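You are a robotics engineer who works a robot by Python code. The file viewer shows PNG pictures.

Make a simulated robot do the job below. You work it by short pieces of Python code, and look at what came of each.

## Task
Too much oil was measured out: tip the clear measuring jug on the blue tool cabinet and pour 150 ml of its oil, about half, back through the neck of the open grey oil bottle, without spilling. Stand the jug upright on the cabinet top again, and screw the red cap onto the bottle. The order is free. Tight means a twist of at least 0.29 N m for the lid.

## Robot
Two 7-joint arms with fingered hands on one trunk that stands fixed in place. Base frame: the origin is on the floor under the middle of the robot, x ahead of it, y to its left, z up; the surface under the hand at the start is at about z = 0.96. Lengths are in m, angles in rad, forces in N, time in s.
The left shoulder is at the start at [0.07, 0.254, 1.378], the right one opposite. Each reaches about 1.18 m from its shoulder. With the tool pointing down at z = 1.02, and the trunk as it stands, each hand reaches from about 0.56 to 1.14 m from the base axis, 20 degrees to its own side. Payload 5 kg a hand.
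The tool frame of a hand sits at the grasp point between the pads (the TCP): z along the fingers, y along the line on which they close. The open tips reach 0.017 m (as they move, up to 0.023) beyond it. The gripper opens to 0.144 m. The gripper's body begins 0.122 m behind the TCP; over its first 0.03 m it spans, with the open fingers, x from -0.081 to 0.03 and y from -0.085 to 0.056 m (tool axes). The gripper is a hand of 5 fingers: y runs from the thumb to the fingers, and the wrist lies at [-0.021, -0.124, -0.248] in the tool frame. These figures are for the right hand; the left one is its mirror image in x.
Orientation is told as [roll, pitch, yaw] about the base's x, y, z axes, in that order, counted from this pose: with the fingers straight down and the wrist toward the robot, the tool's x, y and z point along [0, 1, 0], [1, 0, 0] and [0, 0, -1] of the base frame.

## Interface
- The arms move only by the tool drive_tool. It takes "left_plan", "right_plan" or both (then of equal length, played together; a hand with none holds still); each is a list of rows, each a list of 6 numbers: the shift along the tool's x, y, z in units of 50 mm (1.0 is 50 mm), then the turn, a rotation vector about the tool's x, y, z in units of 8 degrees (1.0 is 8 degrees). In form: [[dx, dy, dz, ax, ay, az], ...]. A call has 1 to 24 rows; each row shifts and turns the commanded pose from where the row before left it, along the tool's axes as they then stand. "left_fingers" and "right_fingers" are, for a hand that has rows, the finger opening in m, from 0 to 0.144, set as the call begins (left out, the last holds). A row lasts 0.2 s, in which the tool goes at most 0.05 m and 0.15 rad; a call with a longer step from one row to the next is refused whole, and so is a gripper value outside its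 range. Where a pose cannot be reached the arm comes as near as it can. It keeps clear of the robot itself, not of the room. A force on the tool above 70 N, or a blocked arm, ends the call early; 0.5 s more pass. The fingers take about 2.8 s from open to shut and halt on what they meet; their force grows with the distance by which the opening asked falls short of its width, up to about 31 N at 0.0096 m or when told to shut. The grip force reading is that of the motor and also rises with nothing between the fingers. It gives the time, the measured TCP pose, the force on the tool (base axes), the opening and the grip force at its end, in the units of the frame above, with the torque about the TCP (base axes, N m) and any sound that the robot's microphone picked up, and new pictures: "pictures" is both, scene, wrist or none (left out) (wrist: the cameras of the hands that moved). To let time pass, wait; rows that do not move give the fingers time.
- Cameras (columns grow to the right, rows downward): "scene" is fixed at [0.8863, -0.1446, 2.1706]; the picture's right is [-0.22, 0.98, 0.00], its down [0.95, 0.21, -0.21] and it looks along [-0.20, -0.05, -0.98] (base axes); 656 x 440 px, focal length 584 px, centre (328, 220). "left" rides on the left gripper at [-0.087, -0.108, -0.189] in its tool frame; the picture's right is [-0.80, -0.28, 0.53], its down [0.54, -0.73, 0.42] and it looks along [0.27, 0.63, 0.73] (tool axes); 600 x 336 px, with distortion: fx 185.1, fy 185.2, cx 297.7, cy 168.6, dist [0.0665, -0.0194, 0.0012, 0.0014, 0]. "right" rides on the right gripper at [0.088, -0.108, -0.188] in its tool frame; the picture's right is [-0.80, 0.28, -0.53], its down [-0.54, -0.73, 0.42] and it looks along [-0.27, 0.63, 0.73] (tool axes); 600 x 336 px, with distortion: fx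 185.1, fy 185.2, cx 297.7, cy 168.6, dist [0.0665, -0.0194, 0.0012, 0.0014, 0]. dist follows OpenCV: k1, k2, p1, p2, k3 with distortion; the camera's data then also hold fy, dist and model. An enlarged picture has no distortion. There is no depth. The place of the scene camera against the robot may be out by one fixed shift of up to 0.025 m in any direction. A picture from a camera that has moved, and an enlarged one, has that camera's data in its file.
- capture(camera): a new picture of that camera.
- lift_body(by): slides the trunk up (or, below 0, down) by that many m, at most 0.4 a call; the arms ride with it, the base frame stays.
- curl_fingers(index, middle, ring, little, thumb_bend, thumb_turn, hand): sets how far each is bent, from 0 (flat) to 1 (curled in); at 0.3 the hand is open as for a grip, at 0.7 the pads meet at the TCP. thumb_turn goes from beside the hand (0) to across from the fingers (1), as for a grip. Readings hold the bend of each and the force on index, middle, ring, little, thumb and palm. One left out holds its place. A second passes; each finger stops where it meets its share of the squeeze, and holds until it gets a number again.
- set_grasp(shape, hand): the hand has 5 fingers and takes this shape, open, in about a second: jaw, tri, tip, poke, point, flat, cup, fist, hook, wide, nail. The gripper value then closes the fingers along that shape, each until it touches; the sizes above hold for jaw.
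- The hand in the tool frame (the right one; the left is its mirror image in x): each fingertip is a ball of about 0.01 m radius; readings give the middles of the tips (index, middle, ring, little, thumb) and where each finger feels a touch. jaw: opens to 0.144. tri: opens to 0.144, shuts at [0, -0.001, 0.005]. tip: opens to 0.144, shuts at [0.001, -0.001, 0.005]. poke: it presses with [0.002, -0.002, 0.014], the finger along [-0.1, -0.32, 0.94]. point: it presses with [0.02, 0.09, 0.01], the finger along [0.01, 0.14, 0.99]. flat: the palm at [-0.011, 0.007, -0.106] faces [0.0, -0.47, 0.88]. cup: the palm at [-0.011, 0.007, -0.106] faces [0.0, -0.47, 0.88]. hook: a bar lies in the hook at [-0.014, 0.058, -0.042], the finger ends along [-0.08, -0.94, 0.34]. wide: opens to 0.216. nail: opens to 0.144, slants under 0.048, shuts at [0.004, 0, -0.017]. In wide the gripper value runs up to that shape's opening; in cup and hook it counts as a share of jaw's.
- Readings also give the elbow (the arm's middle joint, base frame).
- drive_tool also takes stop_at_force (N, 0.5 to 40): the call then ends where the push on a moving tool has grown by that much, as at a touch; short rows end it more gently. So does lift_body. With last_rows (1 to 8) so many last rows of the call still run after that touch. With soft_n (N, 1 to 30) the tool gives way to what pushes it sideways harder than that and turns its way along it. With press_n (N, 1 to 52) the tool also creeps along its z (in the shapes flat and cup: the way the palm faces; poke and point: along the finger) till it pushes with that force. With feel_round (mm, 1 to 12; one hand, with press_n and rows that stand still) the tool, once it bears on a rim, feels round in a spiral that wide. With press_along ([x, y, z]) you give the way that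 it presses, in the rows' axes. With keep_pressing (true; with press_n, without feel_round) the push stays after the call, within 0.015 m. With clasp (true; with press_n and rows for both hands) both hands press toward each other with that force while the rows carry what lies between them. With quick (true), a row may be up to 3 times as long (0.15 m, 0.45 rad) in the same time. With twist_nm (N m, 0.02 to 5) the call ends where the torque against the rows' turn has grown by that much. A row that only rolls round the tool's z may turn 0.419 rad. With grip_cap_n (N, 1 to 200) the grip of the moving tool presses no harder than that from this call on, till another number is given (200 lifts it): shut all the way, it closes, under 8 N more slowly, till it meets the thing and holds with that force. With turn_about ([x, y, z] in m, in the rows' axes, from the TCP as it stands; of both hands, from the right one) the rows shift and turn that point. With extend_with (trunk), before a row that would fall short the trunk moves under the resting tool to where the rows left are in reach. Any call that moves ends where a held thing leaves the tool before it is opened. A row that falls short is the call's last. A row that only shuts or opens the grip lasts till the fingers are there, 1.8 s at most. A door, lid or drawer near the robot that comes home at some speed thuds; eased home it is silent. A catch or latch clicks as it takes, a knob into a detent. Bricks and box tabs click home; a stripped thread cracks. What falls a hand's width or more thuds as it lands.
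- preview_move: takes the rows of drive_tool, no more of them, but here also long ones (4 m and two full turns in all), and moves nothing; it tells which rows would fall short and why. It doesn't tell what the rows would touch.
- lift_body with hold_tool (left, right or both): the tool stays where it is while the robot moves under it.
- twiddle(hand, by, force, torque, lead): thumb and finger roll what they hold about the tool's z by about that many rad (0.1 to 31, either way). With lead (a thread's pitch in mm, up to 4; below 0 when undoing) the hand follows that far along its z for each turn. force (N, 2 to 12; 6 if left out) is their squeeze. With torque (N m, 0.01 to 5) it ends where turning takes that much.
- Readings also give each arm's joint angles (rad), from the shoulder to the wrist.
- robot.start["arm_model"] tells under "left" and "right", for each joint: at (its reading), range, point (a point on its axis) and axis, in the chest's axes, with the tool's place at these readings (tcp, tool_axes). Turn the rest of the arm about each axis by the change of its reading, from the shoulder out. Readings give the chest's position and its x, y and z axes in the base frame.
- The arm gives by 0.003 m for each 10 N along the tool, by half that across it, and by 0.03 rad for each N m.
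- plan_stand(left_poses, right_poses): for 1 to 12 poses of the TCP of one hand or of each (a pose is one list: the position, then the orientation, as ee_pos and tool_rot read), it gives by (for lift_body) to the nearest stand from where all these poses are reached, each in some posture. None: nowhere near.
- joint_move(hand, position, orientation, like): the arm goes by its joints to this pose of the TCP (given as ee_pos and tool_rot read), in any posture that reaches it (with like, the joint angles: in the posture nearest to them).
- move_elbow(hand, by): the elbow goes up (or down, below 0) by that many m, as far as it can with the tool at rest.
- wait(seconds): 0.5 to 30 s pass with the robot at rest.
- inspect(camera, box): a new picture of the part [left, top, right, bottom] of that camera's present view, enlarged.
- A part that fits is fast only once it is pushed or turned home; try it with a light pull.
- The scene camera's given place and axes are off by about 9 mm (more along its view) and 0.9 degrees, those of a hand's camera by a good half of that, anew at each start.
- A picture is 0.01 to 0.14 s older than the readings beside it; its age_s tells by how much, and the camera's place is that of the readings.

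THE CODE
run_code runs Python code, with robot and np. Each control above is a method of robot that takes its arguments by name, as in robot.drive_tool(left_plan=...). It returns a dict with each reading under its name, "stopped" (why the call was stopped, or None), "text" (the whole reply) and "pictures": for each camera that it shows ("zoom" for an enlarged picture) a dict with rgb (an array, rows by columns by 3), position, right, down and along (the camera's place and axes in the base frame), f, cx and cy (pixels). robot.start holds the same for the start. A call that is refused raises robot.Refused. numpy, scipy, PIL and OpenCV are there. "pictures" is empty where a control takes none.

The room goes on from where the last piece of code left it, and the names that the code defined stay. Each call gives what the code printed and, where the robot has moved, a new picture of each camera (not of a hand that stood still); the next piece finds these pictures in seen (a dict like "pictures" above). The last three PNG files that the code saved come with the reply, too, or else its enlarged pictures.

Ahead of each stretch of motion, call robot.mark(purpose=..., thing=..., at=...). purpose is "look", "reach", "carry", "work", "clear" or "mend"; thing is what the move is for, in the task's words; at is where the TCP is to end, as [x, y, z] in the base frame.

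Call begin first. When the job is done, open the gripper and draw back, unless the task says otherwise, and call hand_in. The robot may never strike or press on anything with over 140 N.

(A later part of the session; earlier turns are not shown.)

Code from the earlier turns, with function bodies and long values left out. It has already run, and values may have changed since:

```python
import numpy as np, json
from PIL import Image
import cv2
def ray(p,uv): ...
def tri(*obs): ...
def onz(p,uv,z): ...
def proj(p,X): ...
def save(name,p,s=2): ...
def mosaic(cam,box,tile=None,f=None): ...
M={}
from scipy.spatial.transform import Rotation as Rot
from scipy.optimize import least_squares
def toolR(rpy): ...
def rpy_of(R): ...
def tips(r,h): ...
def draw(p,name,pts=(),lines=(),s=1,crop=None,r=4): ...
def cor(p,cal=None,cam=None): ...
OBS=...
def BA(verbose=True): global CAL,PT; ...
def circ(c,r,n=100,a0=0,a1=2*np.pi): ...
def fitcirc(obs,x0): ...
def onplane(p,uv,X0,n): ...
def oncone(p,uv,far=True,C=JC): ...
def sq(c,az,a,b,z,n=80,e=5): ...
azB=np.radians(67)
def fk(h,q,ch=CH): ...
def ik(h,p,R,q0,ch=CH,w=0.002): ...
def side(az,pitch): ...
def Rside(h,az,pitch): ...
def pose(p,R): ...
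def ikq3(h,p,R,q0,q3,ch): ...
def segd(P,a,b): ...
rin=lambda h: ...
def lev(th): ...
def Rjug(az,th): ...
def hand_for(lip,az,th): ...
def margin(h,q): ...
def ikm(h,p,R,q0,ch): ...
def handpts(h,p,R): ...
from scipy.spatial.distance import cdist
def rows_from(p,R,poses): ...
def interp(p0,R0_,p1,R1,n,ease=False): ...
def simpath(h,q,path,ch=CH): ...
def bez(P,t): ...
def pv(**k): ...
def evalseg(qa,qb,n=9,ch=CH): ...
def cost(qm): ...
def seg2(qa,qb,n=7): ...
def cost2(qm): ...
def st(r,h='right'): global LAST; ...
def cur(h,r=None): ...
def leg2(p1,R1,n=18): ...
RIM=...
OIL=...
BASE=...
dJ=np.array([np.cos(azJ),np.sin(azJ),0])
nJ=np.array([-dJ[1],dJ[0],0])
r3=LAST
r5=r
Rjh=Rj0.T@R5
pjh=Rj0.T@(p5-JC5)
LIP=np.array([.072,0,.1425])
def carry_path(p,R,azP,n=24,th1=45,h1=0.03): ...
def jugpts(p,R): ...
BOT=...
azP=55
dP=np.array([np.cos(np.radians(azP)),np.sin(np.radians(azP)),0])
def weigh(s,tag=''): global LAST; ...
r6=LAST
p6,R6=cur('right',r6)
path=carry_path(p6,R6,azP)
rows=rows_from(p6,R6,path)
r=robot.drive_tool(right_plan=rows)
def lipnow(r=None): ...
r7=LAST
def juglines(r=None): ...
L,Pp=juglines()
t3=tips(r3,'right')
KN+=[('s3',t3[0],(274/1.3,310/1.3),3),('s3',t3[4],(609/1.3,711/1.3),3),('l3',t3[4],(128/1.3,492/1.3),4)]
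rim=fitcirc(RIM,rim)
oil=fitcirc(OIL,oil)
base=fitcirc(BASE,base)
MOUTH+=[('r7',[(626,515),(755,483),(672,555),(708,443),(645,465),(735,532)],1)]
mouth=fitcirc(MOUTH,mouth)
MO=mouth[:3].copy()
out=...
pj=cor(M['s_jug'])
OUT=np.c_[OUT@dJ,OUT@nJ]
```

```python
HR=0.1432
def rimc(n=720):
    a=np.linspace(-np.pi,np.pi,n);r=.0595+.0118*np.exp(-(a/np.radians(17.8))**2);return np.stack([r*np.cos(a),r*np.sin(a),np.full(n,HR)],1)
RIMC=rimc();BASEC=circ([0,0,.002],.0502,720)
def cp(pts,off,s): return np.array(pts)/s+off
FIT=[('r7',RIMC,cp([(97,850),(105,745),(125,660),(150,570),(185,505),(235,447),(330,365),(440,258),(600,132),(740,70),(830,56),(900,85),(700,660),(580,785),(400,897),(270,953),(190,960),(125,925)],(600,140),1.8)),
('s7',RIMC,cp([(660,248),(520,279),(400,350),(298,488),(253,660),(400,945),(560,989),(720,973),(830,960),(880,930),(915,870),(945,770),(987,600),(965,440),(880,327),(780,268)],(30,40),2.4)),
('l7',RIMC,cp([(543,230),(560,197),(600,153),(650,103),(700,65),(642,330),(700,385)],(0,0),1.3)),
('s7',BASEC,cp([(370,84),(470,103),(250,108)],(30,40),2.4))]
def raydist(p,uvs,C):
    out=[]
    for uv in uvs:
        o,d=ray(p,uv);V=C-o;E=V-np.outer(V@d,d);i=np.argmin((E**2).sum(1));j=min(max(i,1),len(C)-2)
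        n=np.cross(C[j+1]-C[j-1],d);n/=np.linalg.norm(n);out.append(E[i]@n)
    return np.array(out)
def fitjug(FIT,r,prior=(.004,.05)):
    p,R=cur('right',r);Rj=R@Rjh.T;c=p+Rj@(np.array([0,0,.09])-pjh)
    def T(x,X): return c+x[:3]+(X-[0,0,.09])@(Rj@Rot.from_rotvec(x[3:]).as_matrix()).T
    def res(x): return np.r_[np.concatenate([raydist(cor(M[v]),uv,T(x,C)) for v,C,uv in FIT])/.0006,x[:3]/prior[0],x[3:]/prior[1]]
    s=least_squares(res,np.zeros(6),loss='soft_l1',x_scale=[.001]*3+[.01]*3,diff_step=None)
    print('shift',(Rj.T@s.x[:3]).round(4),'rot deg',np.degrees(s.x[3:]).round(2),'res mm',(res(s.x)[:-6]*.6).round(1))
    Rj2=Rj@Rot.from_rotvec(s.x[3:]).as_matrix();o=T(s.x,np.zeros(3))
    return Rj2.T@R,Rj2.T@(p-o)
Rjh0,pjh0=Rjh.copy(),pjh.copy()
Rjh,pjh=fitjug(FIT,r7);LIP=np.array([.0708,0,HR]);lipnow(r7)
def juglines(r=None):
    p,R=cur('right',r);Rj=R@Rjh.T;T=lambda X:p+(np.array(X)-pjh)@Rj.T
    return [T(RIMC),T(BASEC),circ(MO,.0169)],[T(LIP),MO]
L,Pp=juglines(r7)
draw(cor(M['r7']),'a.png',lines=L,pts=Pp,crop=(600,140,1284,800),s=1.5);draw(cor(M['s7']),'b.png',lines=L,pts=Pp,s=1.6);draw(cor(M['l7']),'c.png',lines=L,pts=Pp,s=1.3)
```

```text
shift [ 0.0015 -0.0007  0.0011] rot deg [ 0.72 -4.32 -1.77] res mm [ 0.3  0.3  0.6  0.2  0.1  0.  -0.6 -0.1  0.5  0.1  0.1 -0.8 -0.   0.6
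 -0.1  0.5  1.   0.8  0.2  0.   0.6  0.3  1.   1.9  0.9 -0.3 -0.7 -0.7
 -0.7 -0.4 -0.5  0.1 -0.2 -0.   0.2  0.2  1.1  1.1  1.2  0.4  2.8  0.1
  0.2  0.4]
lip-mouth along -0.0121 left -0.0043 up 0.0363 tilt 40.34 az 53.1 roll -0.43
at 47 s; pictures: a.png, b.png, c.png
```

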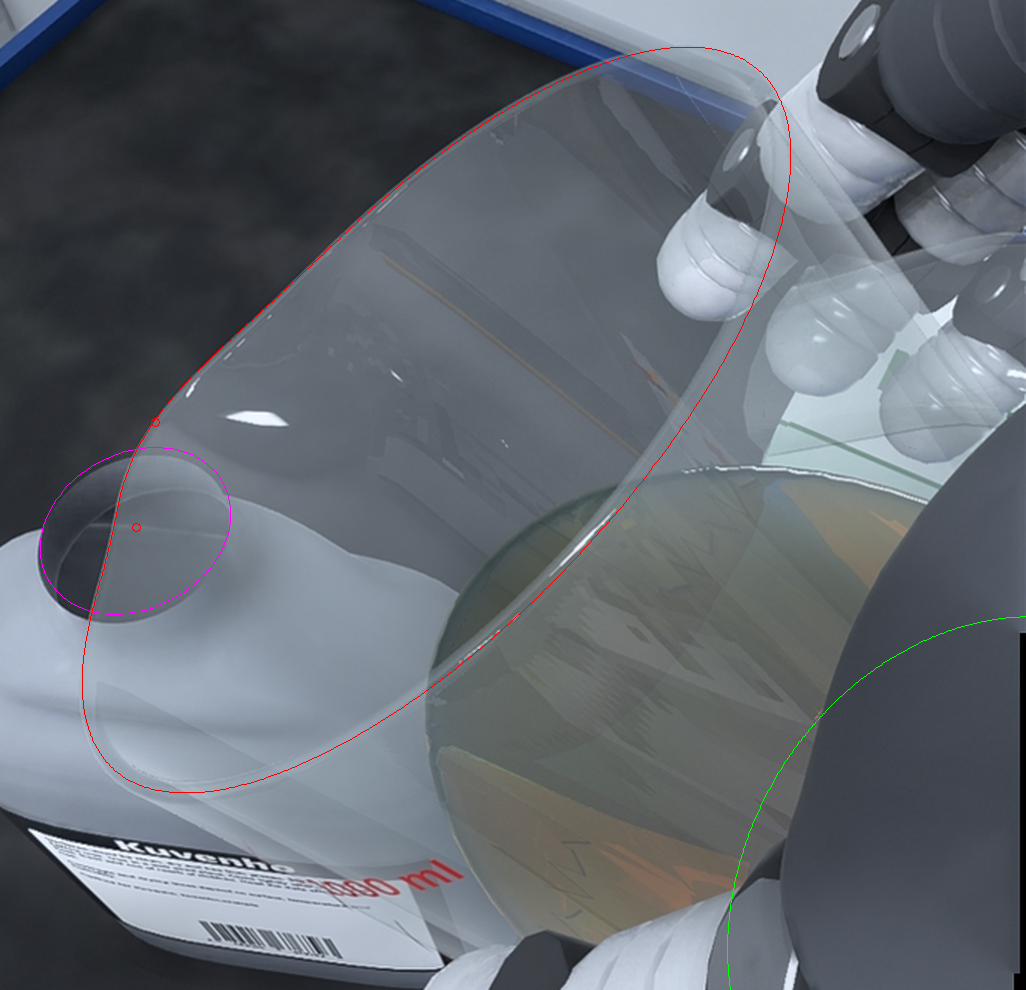

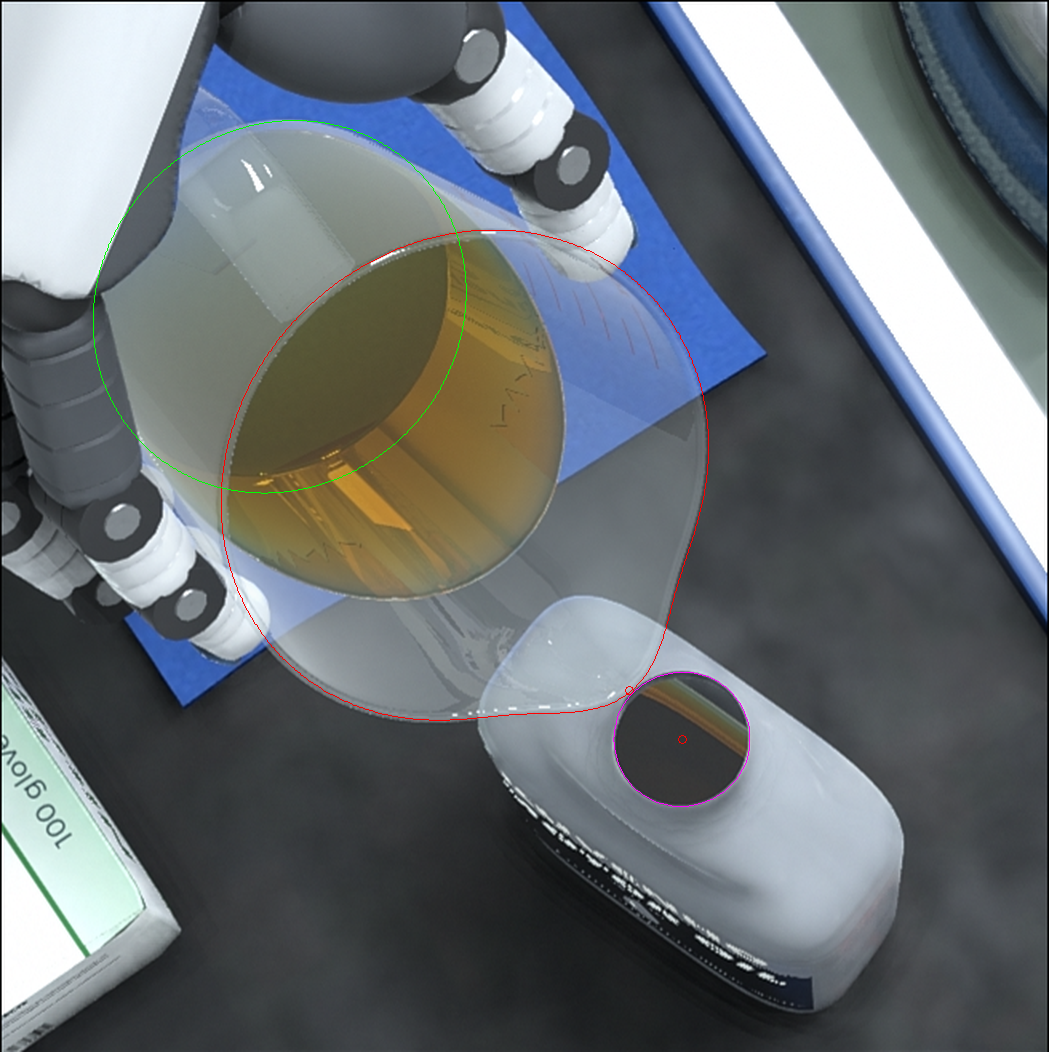

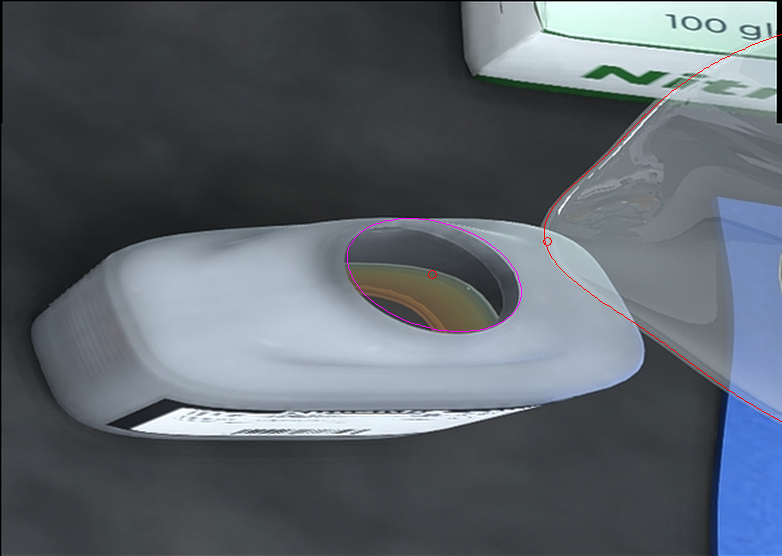

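```python
def snap():
    return robot.inspect(camera='right',box=[205,185,315,260])['pictures']['zoom']|{'cam':'right'}
def red(p): a=p['rgb'].astype(np.float32);return np.clip(a[...,0]-0.5*(a[...,1]+a[...,2])-5,0,None)
def textpos(p,guess=None):
    # position of the '1000 ml' print in normalised camera coordinates
    A=red(p);s=p['f']/TPL['f'];T=cv2.resize(TPL['im'],None,fx=s,fy=s)
    c=cv2.matchTemplate(A,T,cv2.TM_CCOEFF_NORMED);_,mx,_,(x,y)=cv2.minMaxLoc(c)
    dx=0.5*(c[y,x-1]-c[y,x+1])/(c[y,x-1]-2*c[y,x]+c[y,x+1]) if 0<x<c.shape[1]-1 else 0
    dy=0.5*(c[y-1,x]-c[y+1,x])/(c[y-1,x]-2*c[y,x]+c[y+1,x]) if 0<y<c.shape[0]-1 else 0
    return np.array([(x+dx+T.shape[1]/2-p['cx'])/p['f'],(y+dy+T.shape[0]/2-p['cy'])/p['f']]),mx
TPL=dict(f=M['r7']['f'],im=red(M['r7'])[706:746,850:914].copy())
for k in ['r5','r6','r7']: u,m=textpos(M[k]);print(k,(u*1000).round(1),round(m,2))
a=snap();u,m=textpos(a);print('now',(u*1000).round(1),m)
weigh(15,'45')
b=snap();u,m=textpos(b);print('15 s later',(u*1000).round(1),m)
print(LAST['right_fingertips'],r5['right_fingertips'],LAST['right_touch'])
```

```text
r5 [-178.9  403. ] 0.88
r6 [-174.9  406.8] 0.88
r7 [-166.6  406.7] 1.0
now [-166.6  406.9] 0.9776937365531921
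weigh 45 62.3 [-0.04, -0.02, -4.27] T [0.12, -0.06, 0.01] left [0.07, 0.04, -0.01] [16.3, 8.2, 3.5, 0.0, 27.9, 0.0]
15 s later [-166.8  411.5] 0.9800083637237549
[[0.008, 0.0621, 0.0067], [-0.0166, 0.0628, 0.0057], [-0.0392, 0.06, -0.0001], [-0.0604, 0.0619, -0.018], [0.0004, -0.0618, 0.0043]] [[0.0083, 0.064, 0.0059], [-0.0162, 0.0636, 0.0043], [-0.0389, 0.0615, -0.0001], [-0.0604, 0.0619, -0.018], [0.0005, -0.0619, 0.0043]] [[0.0078, 0.0578, 0.0024], [-0.015, 0.0563, 0.0052], [-0.0379, 0.0545, 0.0015], None, [-0.0001, -0.0543, 0.0046]]
at 62 s; pictures: scene, 211_zoom.png, 213_zoom.png
```

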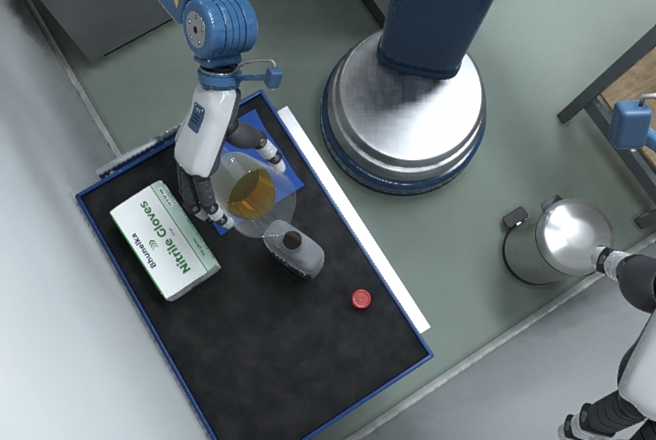

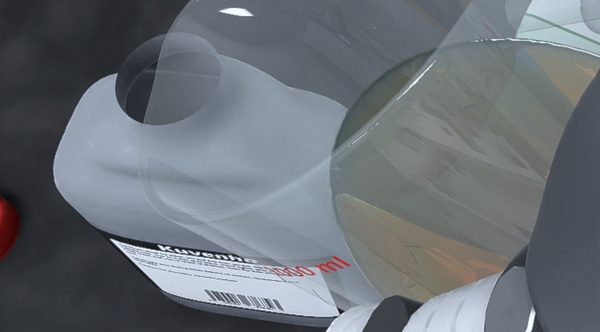

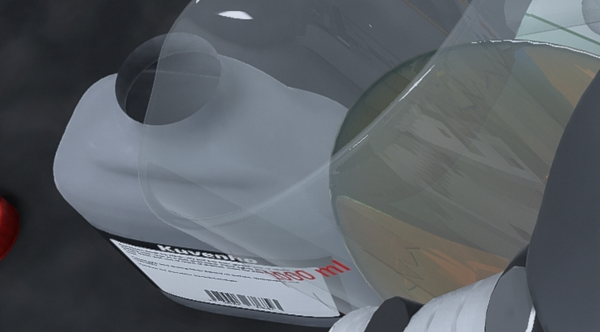

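```python
p,R=cur('right');Rj=R@Rjh.T;pjh=pjh+Rj.T@np.array([0,0,.0012])
g=0.001
xx,yy,zz=np.meshgrid(np.arange(-.06,.08,g)+g/2,np.arange(-.06,.06,g)+g/2,np.arange(.003,.143,g)+g/2,indexing='ij')
rin=lambda h:0.0476+0.066*h
spf=lambda h:0.0118*np.clip((h-0.105)/0.038,0,1)**1.5
ins=np.hypot(xx,yy)<rin(zz)+spf(zz)*np.exp(-(np.arctan2(yy,xx)/0.31)**2)
VX=np.stack([xx[ins],yy[ins],zz[ins]],1);del xx,yy,zz,ins
for th in range(52,76,2):
    u=lev(th);hts=VX@u;crest=max(np.array([rin(h)+spf(h),0,h])@u for h in np.arange(.09,.1431,.001))
    print(th,int((hts<crest).sum()/1000),int((hts<np.array([.057,0,.143])@u).sum()/1000),end=' | ')
# oil level from its outline in the scene view
def oilvol(v,uvs,r,Rjh_,pjh_):
    p,R=cur('right',r);Rj=R@Rjh_.T;o=p-Rj@pjh_;c=cor(M[v])
    def res(z):
        X=(np.array([onz(c,uv,z[0]) for uv in uvs])-o)@Rj;return (np.hypot(X[:,0],X[:,1])-rin(X[:,2]))*1000
    s=least_squares(res,[o[2]+.03],x_scale=.001);return s.x[0],int(((VX@Rj[2]+o[2])<s.x[0]).sum()/1000),res(s.x).round(1)
print();print(oilvol('s7',cp([(775,520),(740,690),(640,775),(530,803),(400,783),(290,720),(700,305)],(30,40),2.4),r7,Rjh,pjh-Rj.T@np.array([0,0,.0012])))
lip,Rj=lipnow();azN=53.5
def tiltpath(th1,tgt,n,az=None,ease=True):
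    p,R=cur('right');Rj=R@Rjh.T;lip=p+Rj@(LIP-pjh)
    out=[]
    for l,Rk in interp(lip,Rj,tgt,Rjug(az or azN,th1),n,ease): out.append((l+Rk@(pjh-LIP),Rk@Rjh))
    return out
LT=MO-0.004*dP+[0,0,.010]
path=tiltpath(54,LT,8);print(min(cdist(jugpts(*x),BOT).min() for x in path))
robot.mark(purpose='work',thing='pour oil from the measuring jug into the oil bottle',at=[float(x) for x in hand_for(LT,azN,66)[0]])
r=robot.drive_tool(right_plan=rows_from(*cur('right'),path));st(r);lipnow();r8=r
def look(tag,r=None,left=True):
    M['s'+tag]=robot.inspect(camera='scene',box=[235,195,345,268])['pictures']['zoom']|{'cam':'scene'}
    M['r'+tag]=robot.inspect(camera='right',box=[195,160,305,225])['pictures']['zoom']|{'cam':'right'}
    L,Pp=juglines(r);ims=[draw(cor(M['s'+tag]),None,lines=L,pts=Pp,s=1.7),draw(cor(M['r'+tag]),None,lines=L,pts=Pp,s=1.85)]
    if left:
        M['l'+tag]=robot.inspect(camera='left',box=[520,200,600,250])['pictures']['zoom']|{'cam':'left'};ims.append(draw(cor(M['l'+tag]),None,lines=L,pts=Pp,s=1.5))
    W=Image.new('RGB',(max(i.width for i in ims),sum(i.height for i in ims)));y=0
    for i in ims: W.paste(i,(0,y));y+=i.height
    W.save('look_%s.png'%tag)
look('8')
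```

```text
52 425 557 | 54 378 513 | 56 332 468 | 58 288 424 | 60 247 380 | 62 208 338 | 64 174 298 | 66 143 259 | 68 118 223 | 70 95 188 | 72 76 155 | 74 59 125 | 
(np.float64(1.1738819735481048), 295, array([-0.8,  0.2,  0. ,  0.4,  0.7,  0. , -0.6]))
lip-mouth along -0.0121 left -0.0043 up 0.0351 tilt 40.34 az 53.1 roll -0.43
0.014738022108338389
right t 64.4 stop None p [0.6769, -0.2834, 1.2121] rot [0.339, 0.067, -0.567] F [-0.8, -0.7, -1.8] T [0.21, -0.13, 0.0] w 0.1044 g 31.0 
   q [0.613, 0.969, -0.658, 2.218, 0.628, -1.536, 1.559] el [0.2542, -0.6287, 1.3281] chest [0.0093, -0.0021, 1.5427]
lip-mouth along -0.0043 left -0.0005 up 0.0105 tilt 53.96 az 53.6 roll -0.15
at 65 s; pictures: scene, right, look_8.png
```

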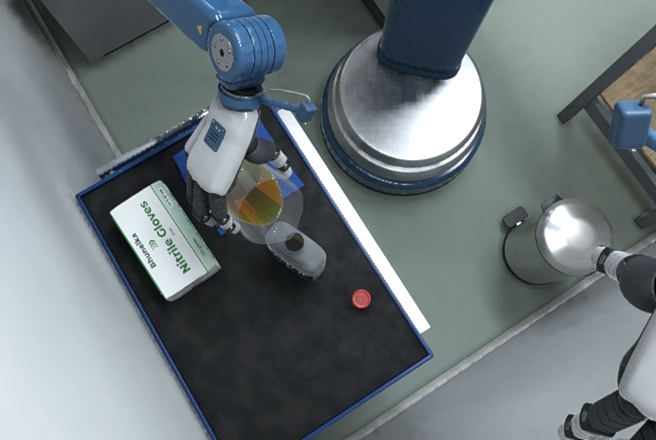

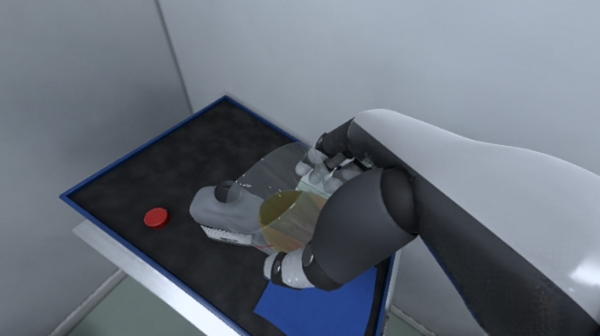

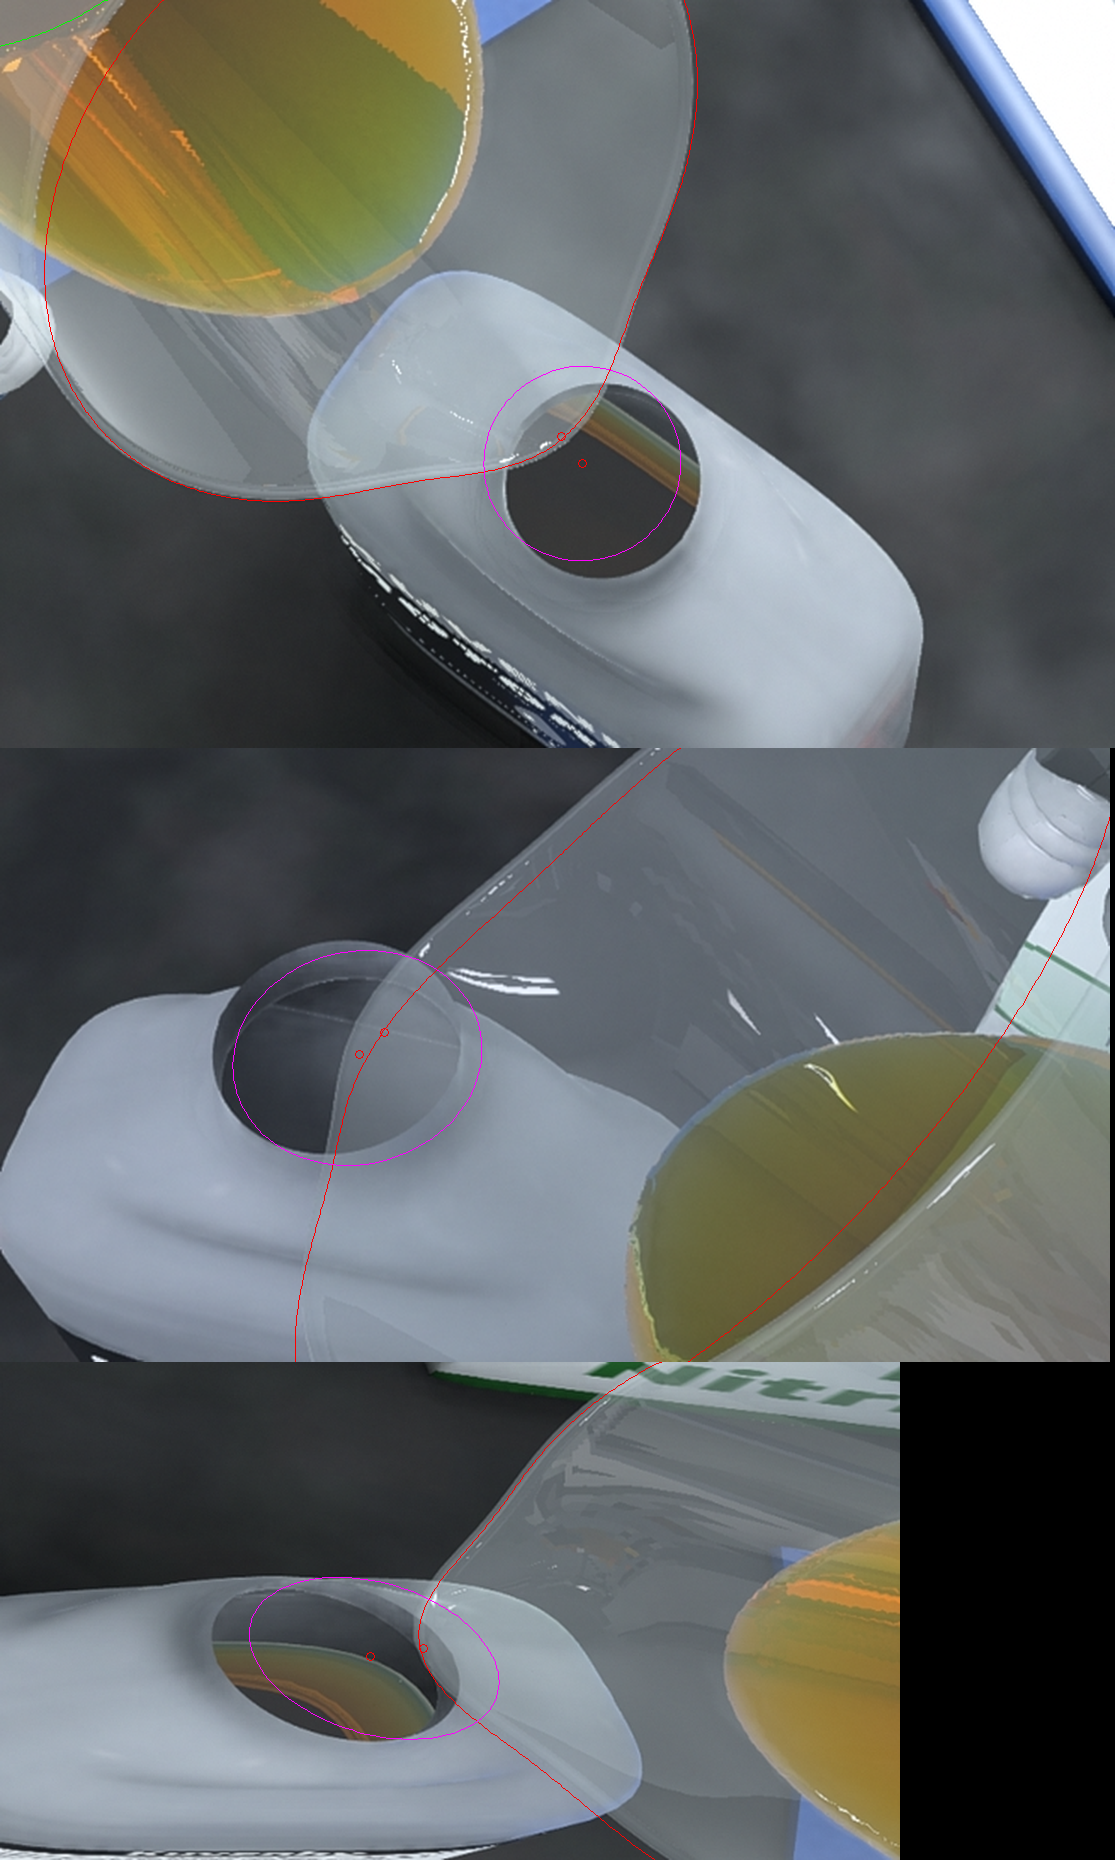

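```python
Ts=[];Fs=[]
for i in range(4):
    r=robot.wait(seconds=0.5);Ts.append(r['right_ft_torque']);Fs.append(r['right_mean force'])
LAST=r;st(r);print(np.mean(Fs,0),np.mean(Ts,0),r['right_fingertips'],r['right_finger forces'],r.get('right_touch'));lipnow()
M['s8b']=mosaic('scene',[200,140,340,290]);M['r8b']=mosaic('right',[170,130,340,270]);M['l8b']=mosaic('left',[490,190,600,270])
L,Pp=juglines();L+=[sq(MO,azB,.057,.029,z) for z in (.965,)]
draw(cor(M['s8b']),'a.png',lines=L,pts=Pp,s=1.6);draw(cor(M['r8b']),'b.png',lines=L,pts=Pp,s=1.3)
Image.fromarray(np.concatenate([M['l7']['rgb'],M['l8b']['rgb']],0)).resize((900,int(1.5*2*M['l7']['rgb'].shape[0]))).save('c.png')
```

```text
right t 67.0 stop None p [0.677, -0.2833, 1.2121] rot [0.34, 0.067, -0.565] F [-1.4, -0.2, -2.1] T [0.17, -0.12, -0.01] w 0.1042 g 31.0 
   q [0.613, 0.969, -0.66, 2.218, 0.628, -1.536, 1.557] el [0.2542, -0.6287, 1.3281] chest [0.0092, -0.0021, 1.5427]
[-0.7075 -0.915  -1.9775] [ 0.1925 -0.1325  0.005 ] [[0.008, 0.0621, 0.0067], [-0.0159, 0.0644, 0.0061], [-0.0392, 0.06, -0.0001], [-0.0604, 0.0619, -0.018], [0.0004, -0.0618, 0.0043]] [15.7, 9.1, 3.4, 0.0, 28.3, 0.1] [[0.0074, 0.0573, 0.0014], [-0.0155, 0.0558, 0.0051], [-0.0389, 0.0515, 0.0022], None, [0.0014, -0.0538, 0.0051]]
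lip-mouth along -0.0041 left -0.0003 up 0.0106 tilt 53.90 az 53.7 roll -0.15
at 68 s; pictures: scene, a.png, b.png, c.png
```

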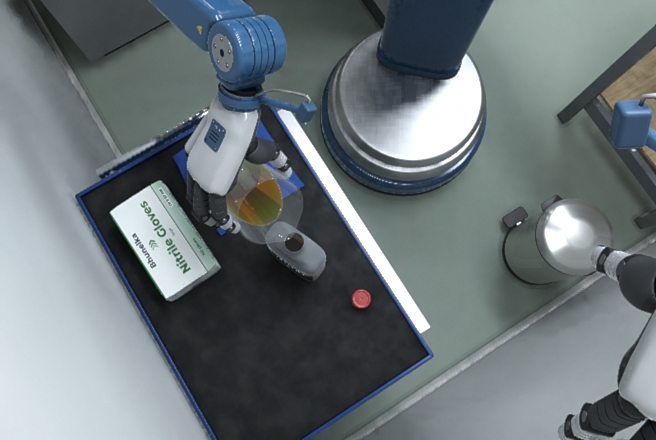

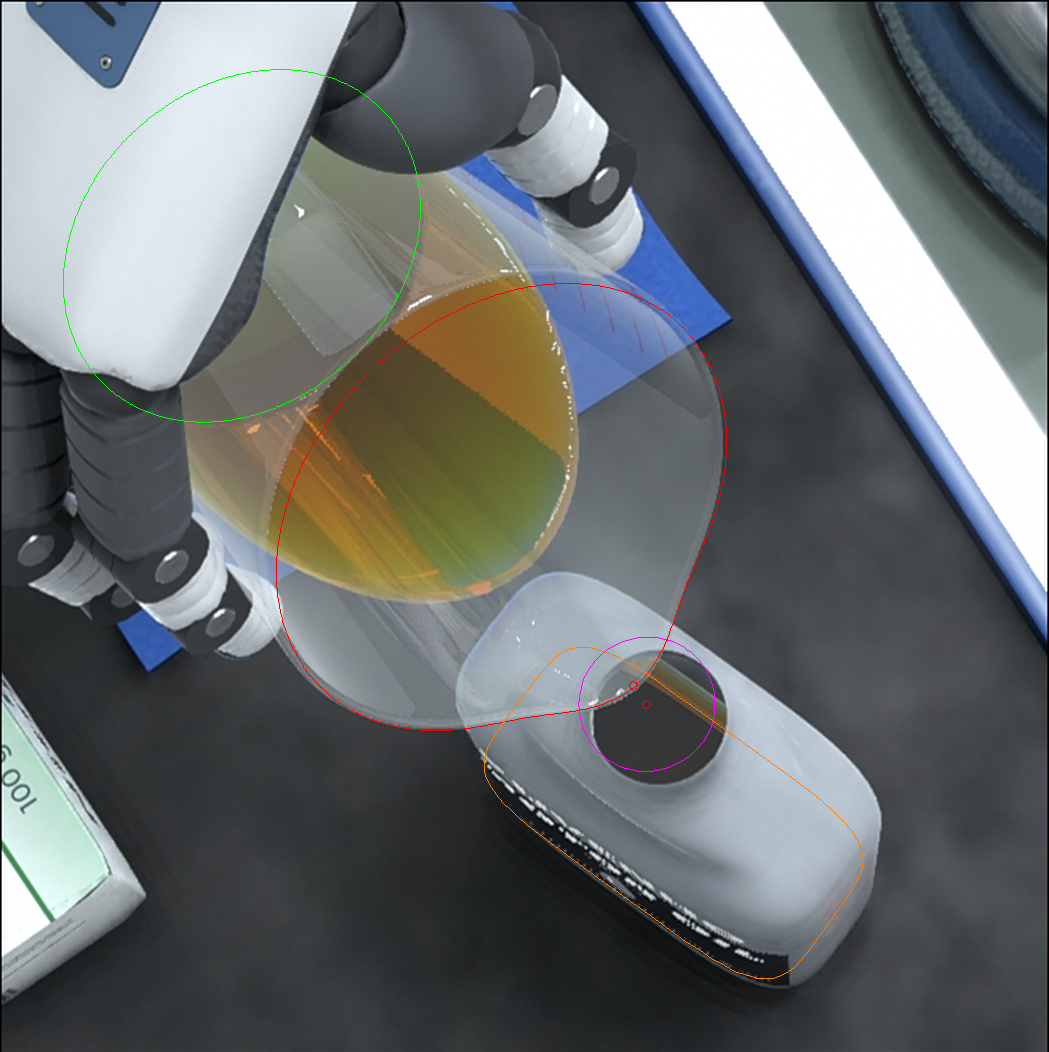

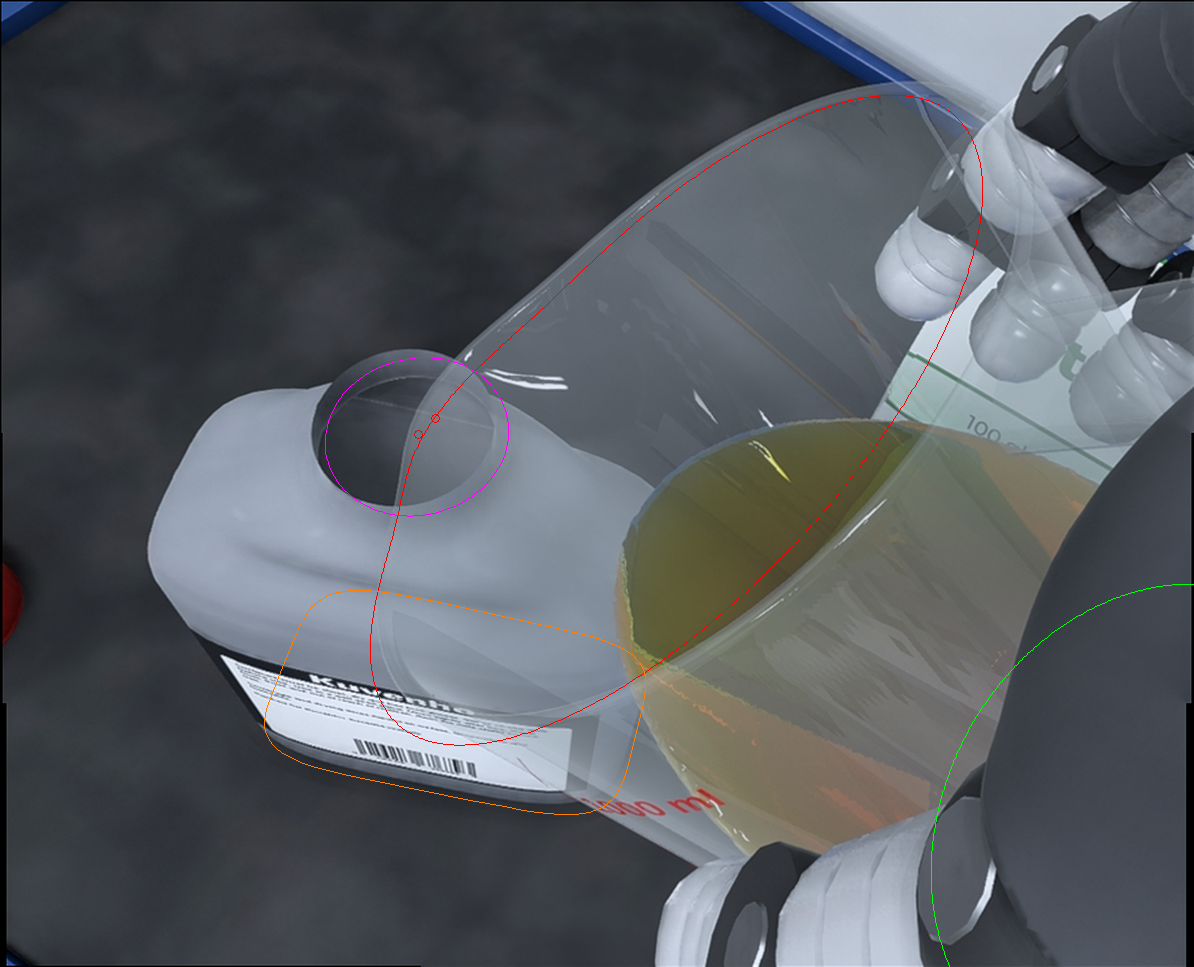

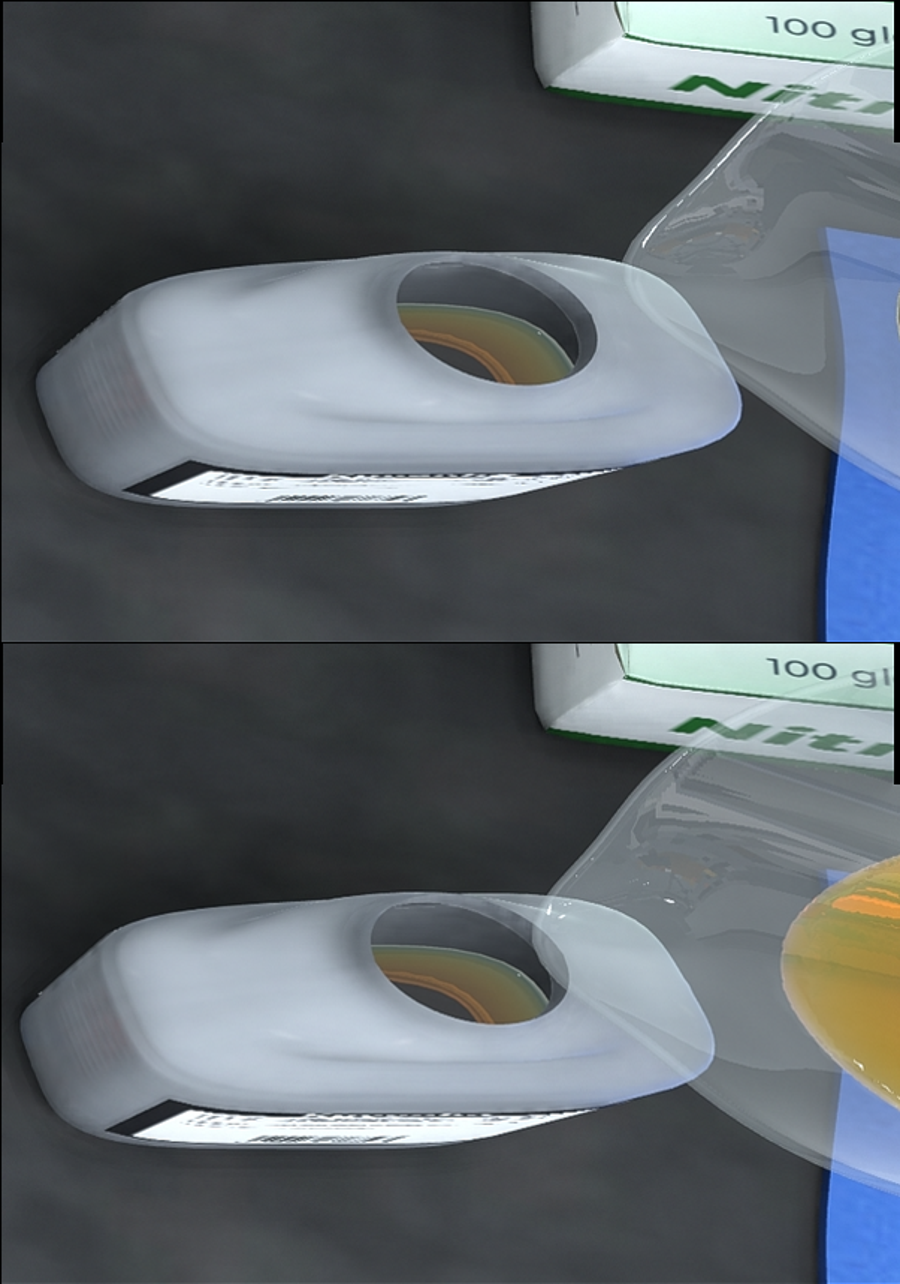

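```python
r8=LAST
FIT=[('r8b',RIMC,cp([(395,505),(402,450),(420,403),(470,345),(560,270),(650,192),(760,118),(850,86),(920,80),(980,105),(885,505),(790,595),(680,672),(580,710),(480,718),(410,695),(380,640)],(0,0),1.3)),
('s8b',RIMC,cp([(330,700),(420,729),(520,718),(590,709),(625,697),(650,675),(672,628),(710,520),(724,440),(700,350),(630,290),(540,268),(420,296),(330,370),(275,470)],(0,0),1.6)),
('l8b',RIMC,cp([(534,935-642),(545,903-642),(590,852-642),(640,785-642),(690,750-642),(560,985-642),(690,1083-642),(800,1155-642)],(0,0),1.5))]
Rjh7,pjh7=Rjh.copy(),pjh.copy()
Rjh,pjh=fitjug(FIT,r8,(.004,.08))
m8=fitcirc([('s8b',cp([(592,716),(660,784),(727,718),(690,657),(612,765),(708,765)],(0,0),1.6),1),('r8b',cp([(312,432),(400,349),(495,425),(400,506),(340,485),(335,380)],(0,0),1.3),1),('l8b',cp([(371,940-642),(425,903-642),(568,977-642),(505,1024-642),(400,988-642),(520,920-642)],(0,0),1.5),1)],mouth)
MO0=MO.copy();MO=np.r_[m8[:2]-0*m8[:2],MO0[2]];print('moved',(m8[:3]-MO0).round(4))
lip,Rj=lipnow(r8)
def gravT(r,Rjh,pjh,V=295):
    p,R=cur('right',r);Rj=R@Rjh.T;o=p-Rj@pjh;h=VX@Rj[2];lv=np.partition(h,V*1000)[V*1000];c=VX[h<lv].mean(0)
    T=np.cross(o+Rj@c-p,[0,0,-V*.00853])+np.cross(o+Rj@np.array([-.008,0,.062])-p,[0,0,-1.74]);return T,lv+o[2]
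lP=np.cross([0,0,1],dP)
print('grav 40deg',gravT(r7,Rjh7,pjh7)[0]@lP,'now',gravT(r8,Rjh,pjh)[0]@lP,'level-lip',gravT(r8,Rjh,pjh)[1]-lip[2],'meas',np.mean(Ts,0)@lP)
p,R=cur('right',r8);print('lip a,v',(lip-p)@dP,(lip-p)[2],'mouth a,v',(MO-p)@dP,(MO-p)[2])
print(oilvol('s8b',cp([(578,430),(560,520),(500,585),(430,603),(330,585),(250,550),(530,290)],(0,0),1.6),r8,Rjh,pjh))
L,Pp=juglines(r8)
draw(cor(M['s8b']),'a.png',lines=L,pts=Pp,s=1.6);draw(cor(M['r8b']),'b.png',lines=L,pts=Pp,s=1.3)
```

```text
shift [-0.0014 -0.0014  0.0012] rot deg [-0.09 -4.02  0.98] res mm [-0.9 -0.6 -0.2 -0.1 -0.5 -0.1  0.8  0.7  0.6 -0.4  0.4  0.1 -0.1 -1.
 -1.9 -1.3 -0.8  0.2 -0.2 -0.3 -0.1  0.1  0.2 -0.   0.4  0.9  0.9 -0.2
  0.3  1.3  0.8 -0.1  0.7  0.4 -0.1  0.3 -1.2  1.   0.9  1.3]
[ 0.7341 -0.2065  1.1677  0.0167] 1.75
moved [ 0.0025  0.0038 -0.0021]
lip-mouth along -0.0070 left -0.0006 up 0.0184 tilt 49.88 az 54.4 roll 0.56
grav 40deg -0.09808715148608636 now -0.11257887425704001 level-lip -0.013183355226948468 meas -0.2336856463421446
lip a,v 0.08874886617539747 -0.023920612911757955 mouth a,v 0.09571945511742372 -0.04231576123901415
(np.float64(1.1739279659927768), 283, array([ 0.3, -0.3, -0.3, -0.2, -0. ,  1.6, -0.3]))
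at 68 s; pictures: a.png, b.png
```

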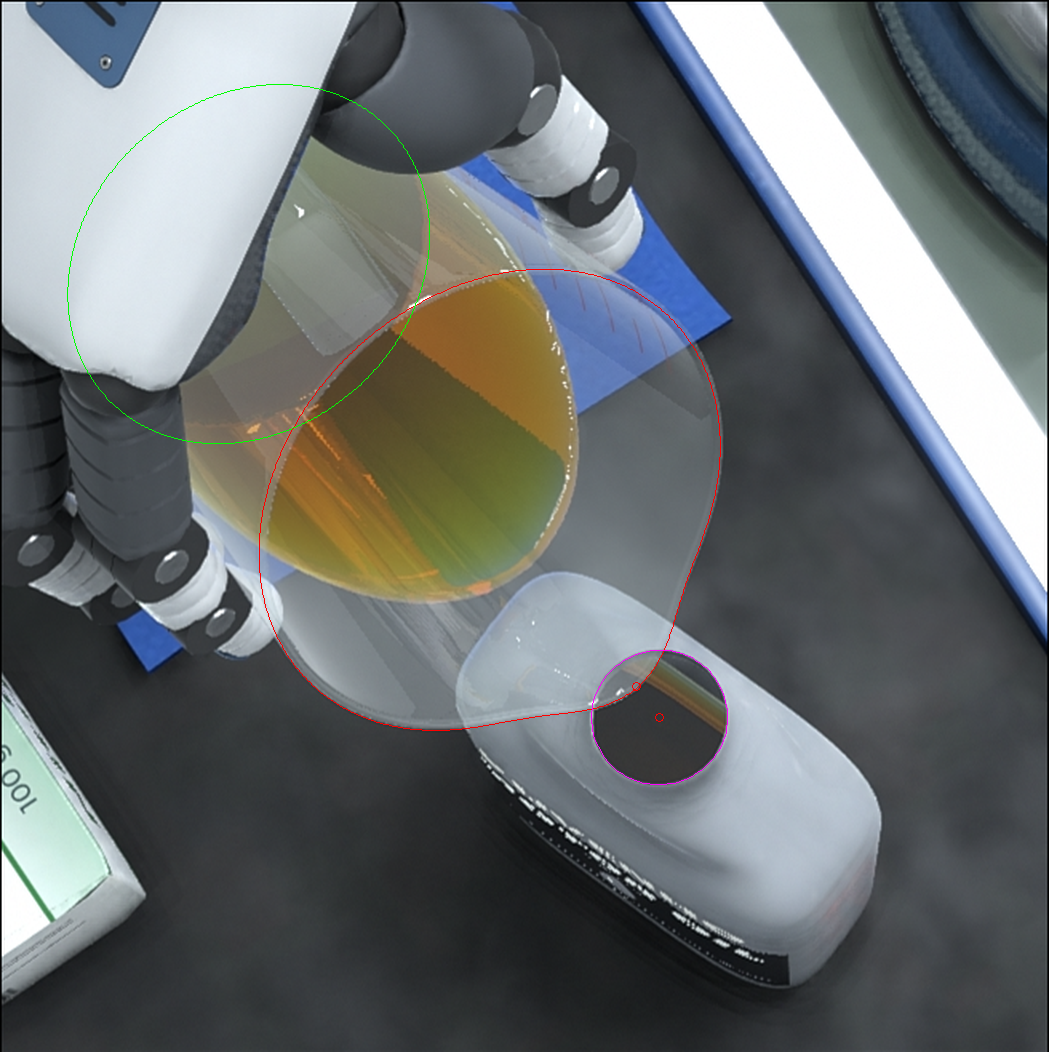

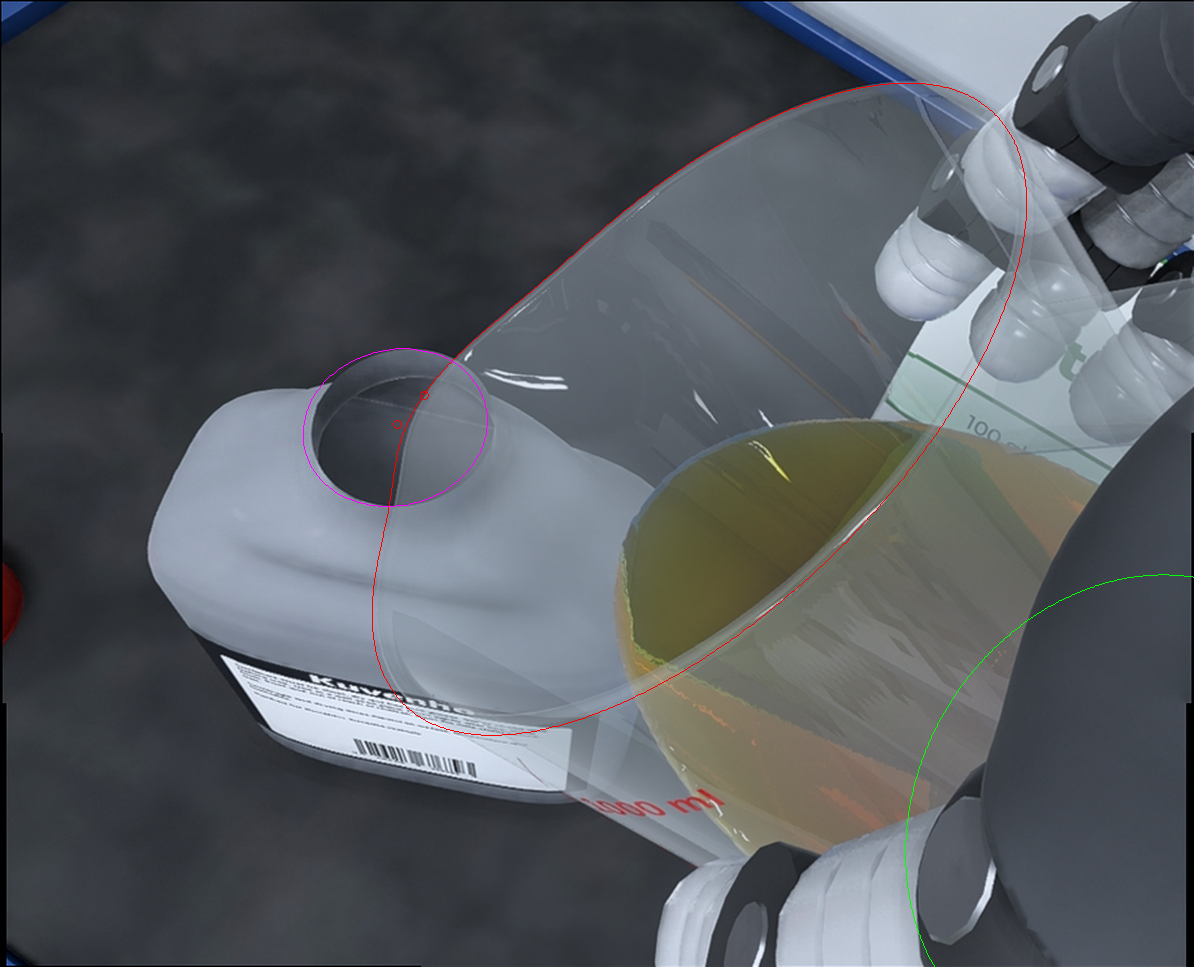

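```python
p,R=cur('right');d=np.array([0,0,.012])+0.003*dP
robot.mark(purpose='mend',thing='measuring jug: lift it off the bottle neck',at=[float(x) for x in p+d])
r=robot.drive_tool(right_plan=rows_from(p,R,[(p+d*np.array([k*k,k*k,k]),R) for k in (.4,.8,1)]));st(r)
weigh(1.5,'free');r9=LAST;lipnow()
def look2(tag,r=None):
    M['s'+tag]=mosaic('scene',[215,165,335,270]);M['r'+tag]=mosaic('right',[195,135,335,250]);M['l'+tag]=robot.inspect(camera='left',box=[520,200,600,250])['pictures']['zoom']|{'cam':'left'}
    show2(tag,r)
def show2(tag,r=None):
    L,Pp=juglines(r)
    draw(cor(M['s'+tag]),'a.png',lines=L,pts=Pp,s=1.6);draw(cor(M['r'+tag]),'b.png',lines=L,pts=Pp,s=1.3);draw(cor(M['l'+tag]),'c.png',lines=L,pts=Pp,s=1.5)
look2('9')
```

```text
right t 69.2 stop None p [0.6803, -0.2783, 1.2251] rot [0.335, 0.066, -0.566] F [0.7, 0.1, -4.9] T [0.09, -0.01, -0.02] w 0.1045 g 31.2 
   q [0.639, 0.955, -0.656, 2.22, 0.641, -1.571, 1.553] el [0.2635, -0.6217, 1.3311] chest [0.0096, -0.0021, 1.5427]
weigh free 71.0 [-0.02, 0.08, -4.37] T [0.13, -0.06, 0.01] left [-0.06, -0.27, 0.05] [16.0, 9.7, 4.7, 0.0, 29.2, 0.0]
lip-mouth along -0.0010 left -0.0006 up 0.0310 tilt 50.16 az 54.3 roll 0.49
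at 71 s; pictures: scene, right, a.png, b.png, c.png
```

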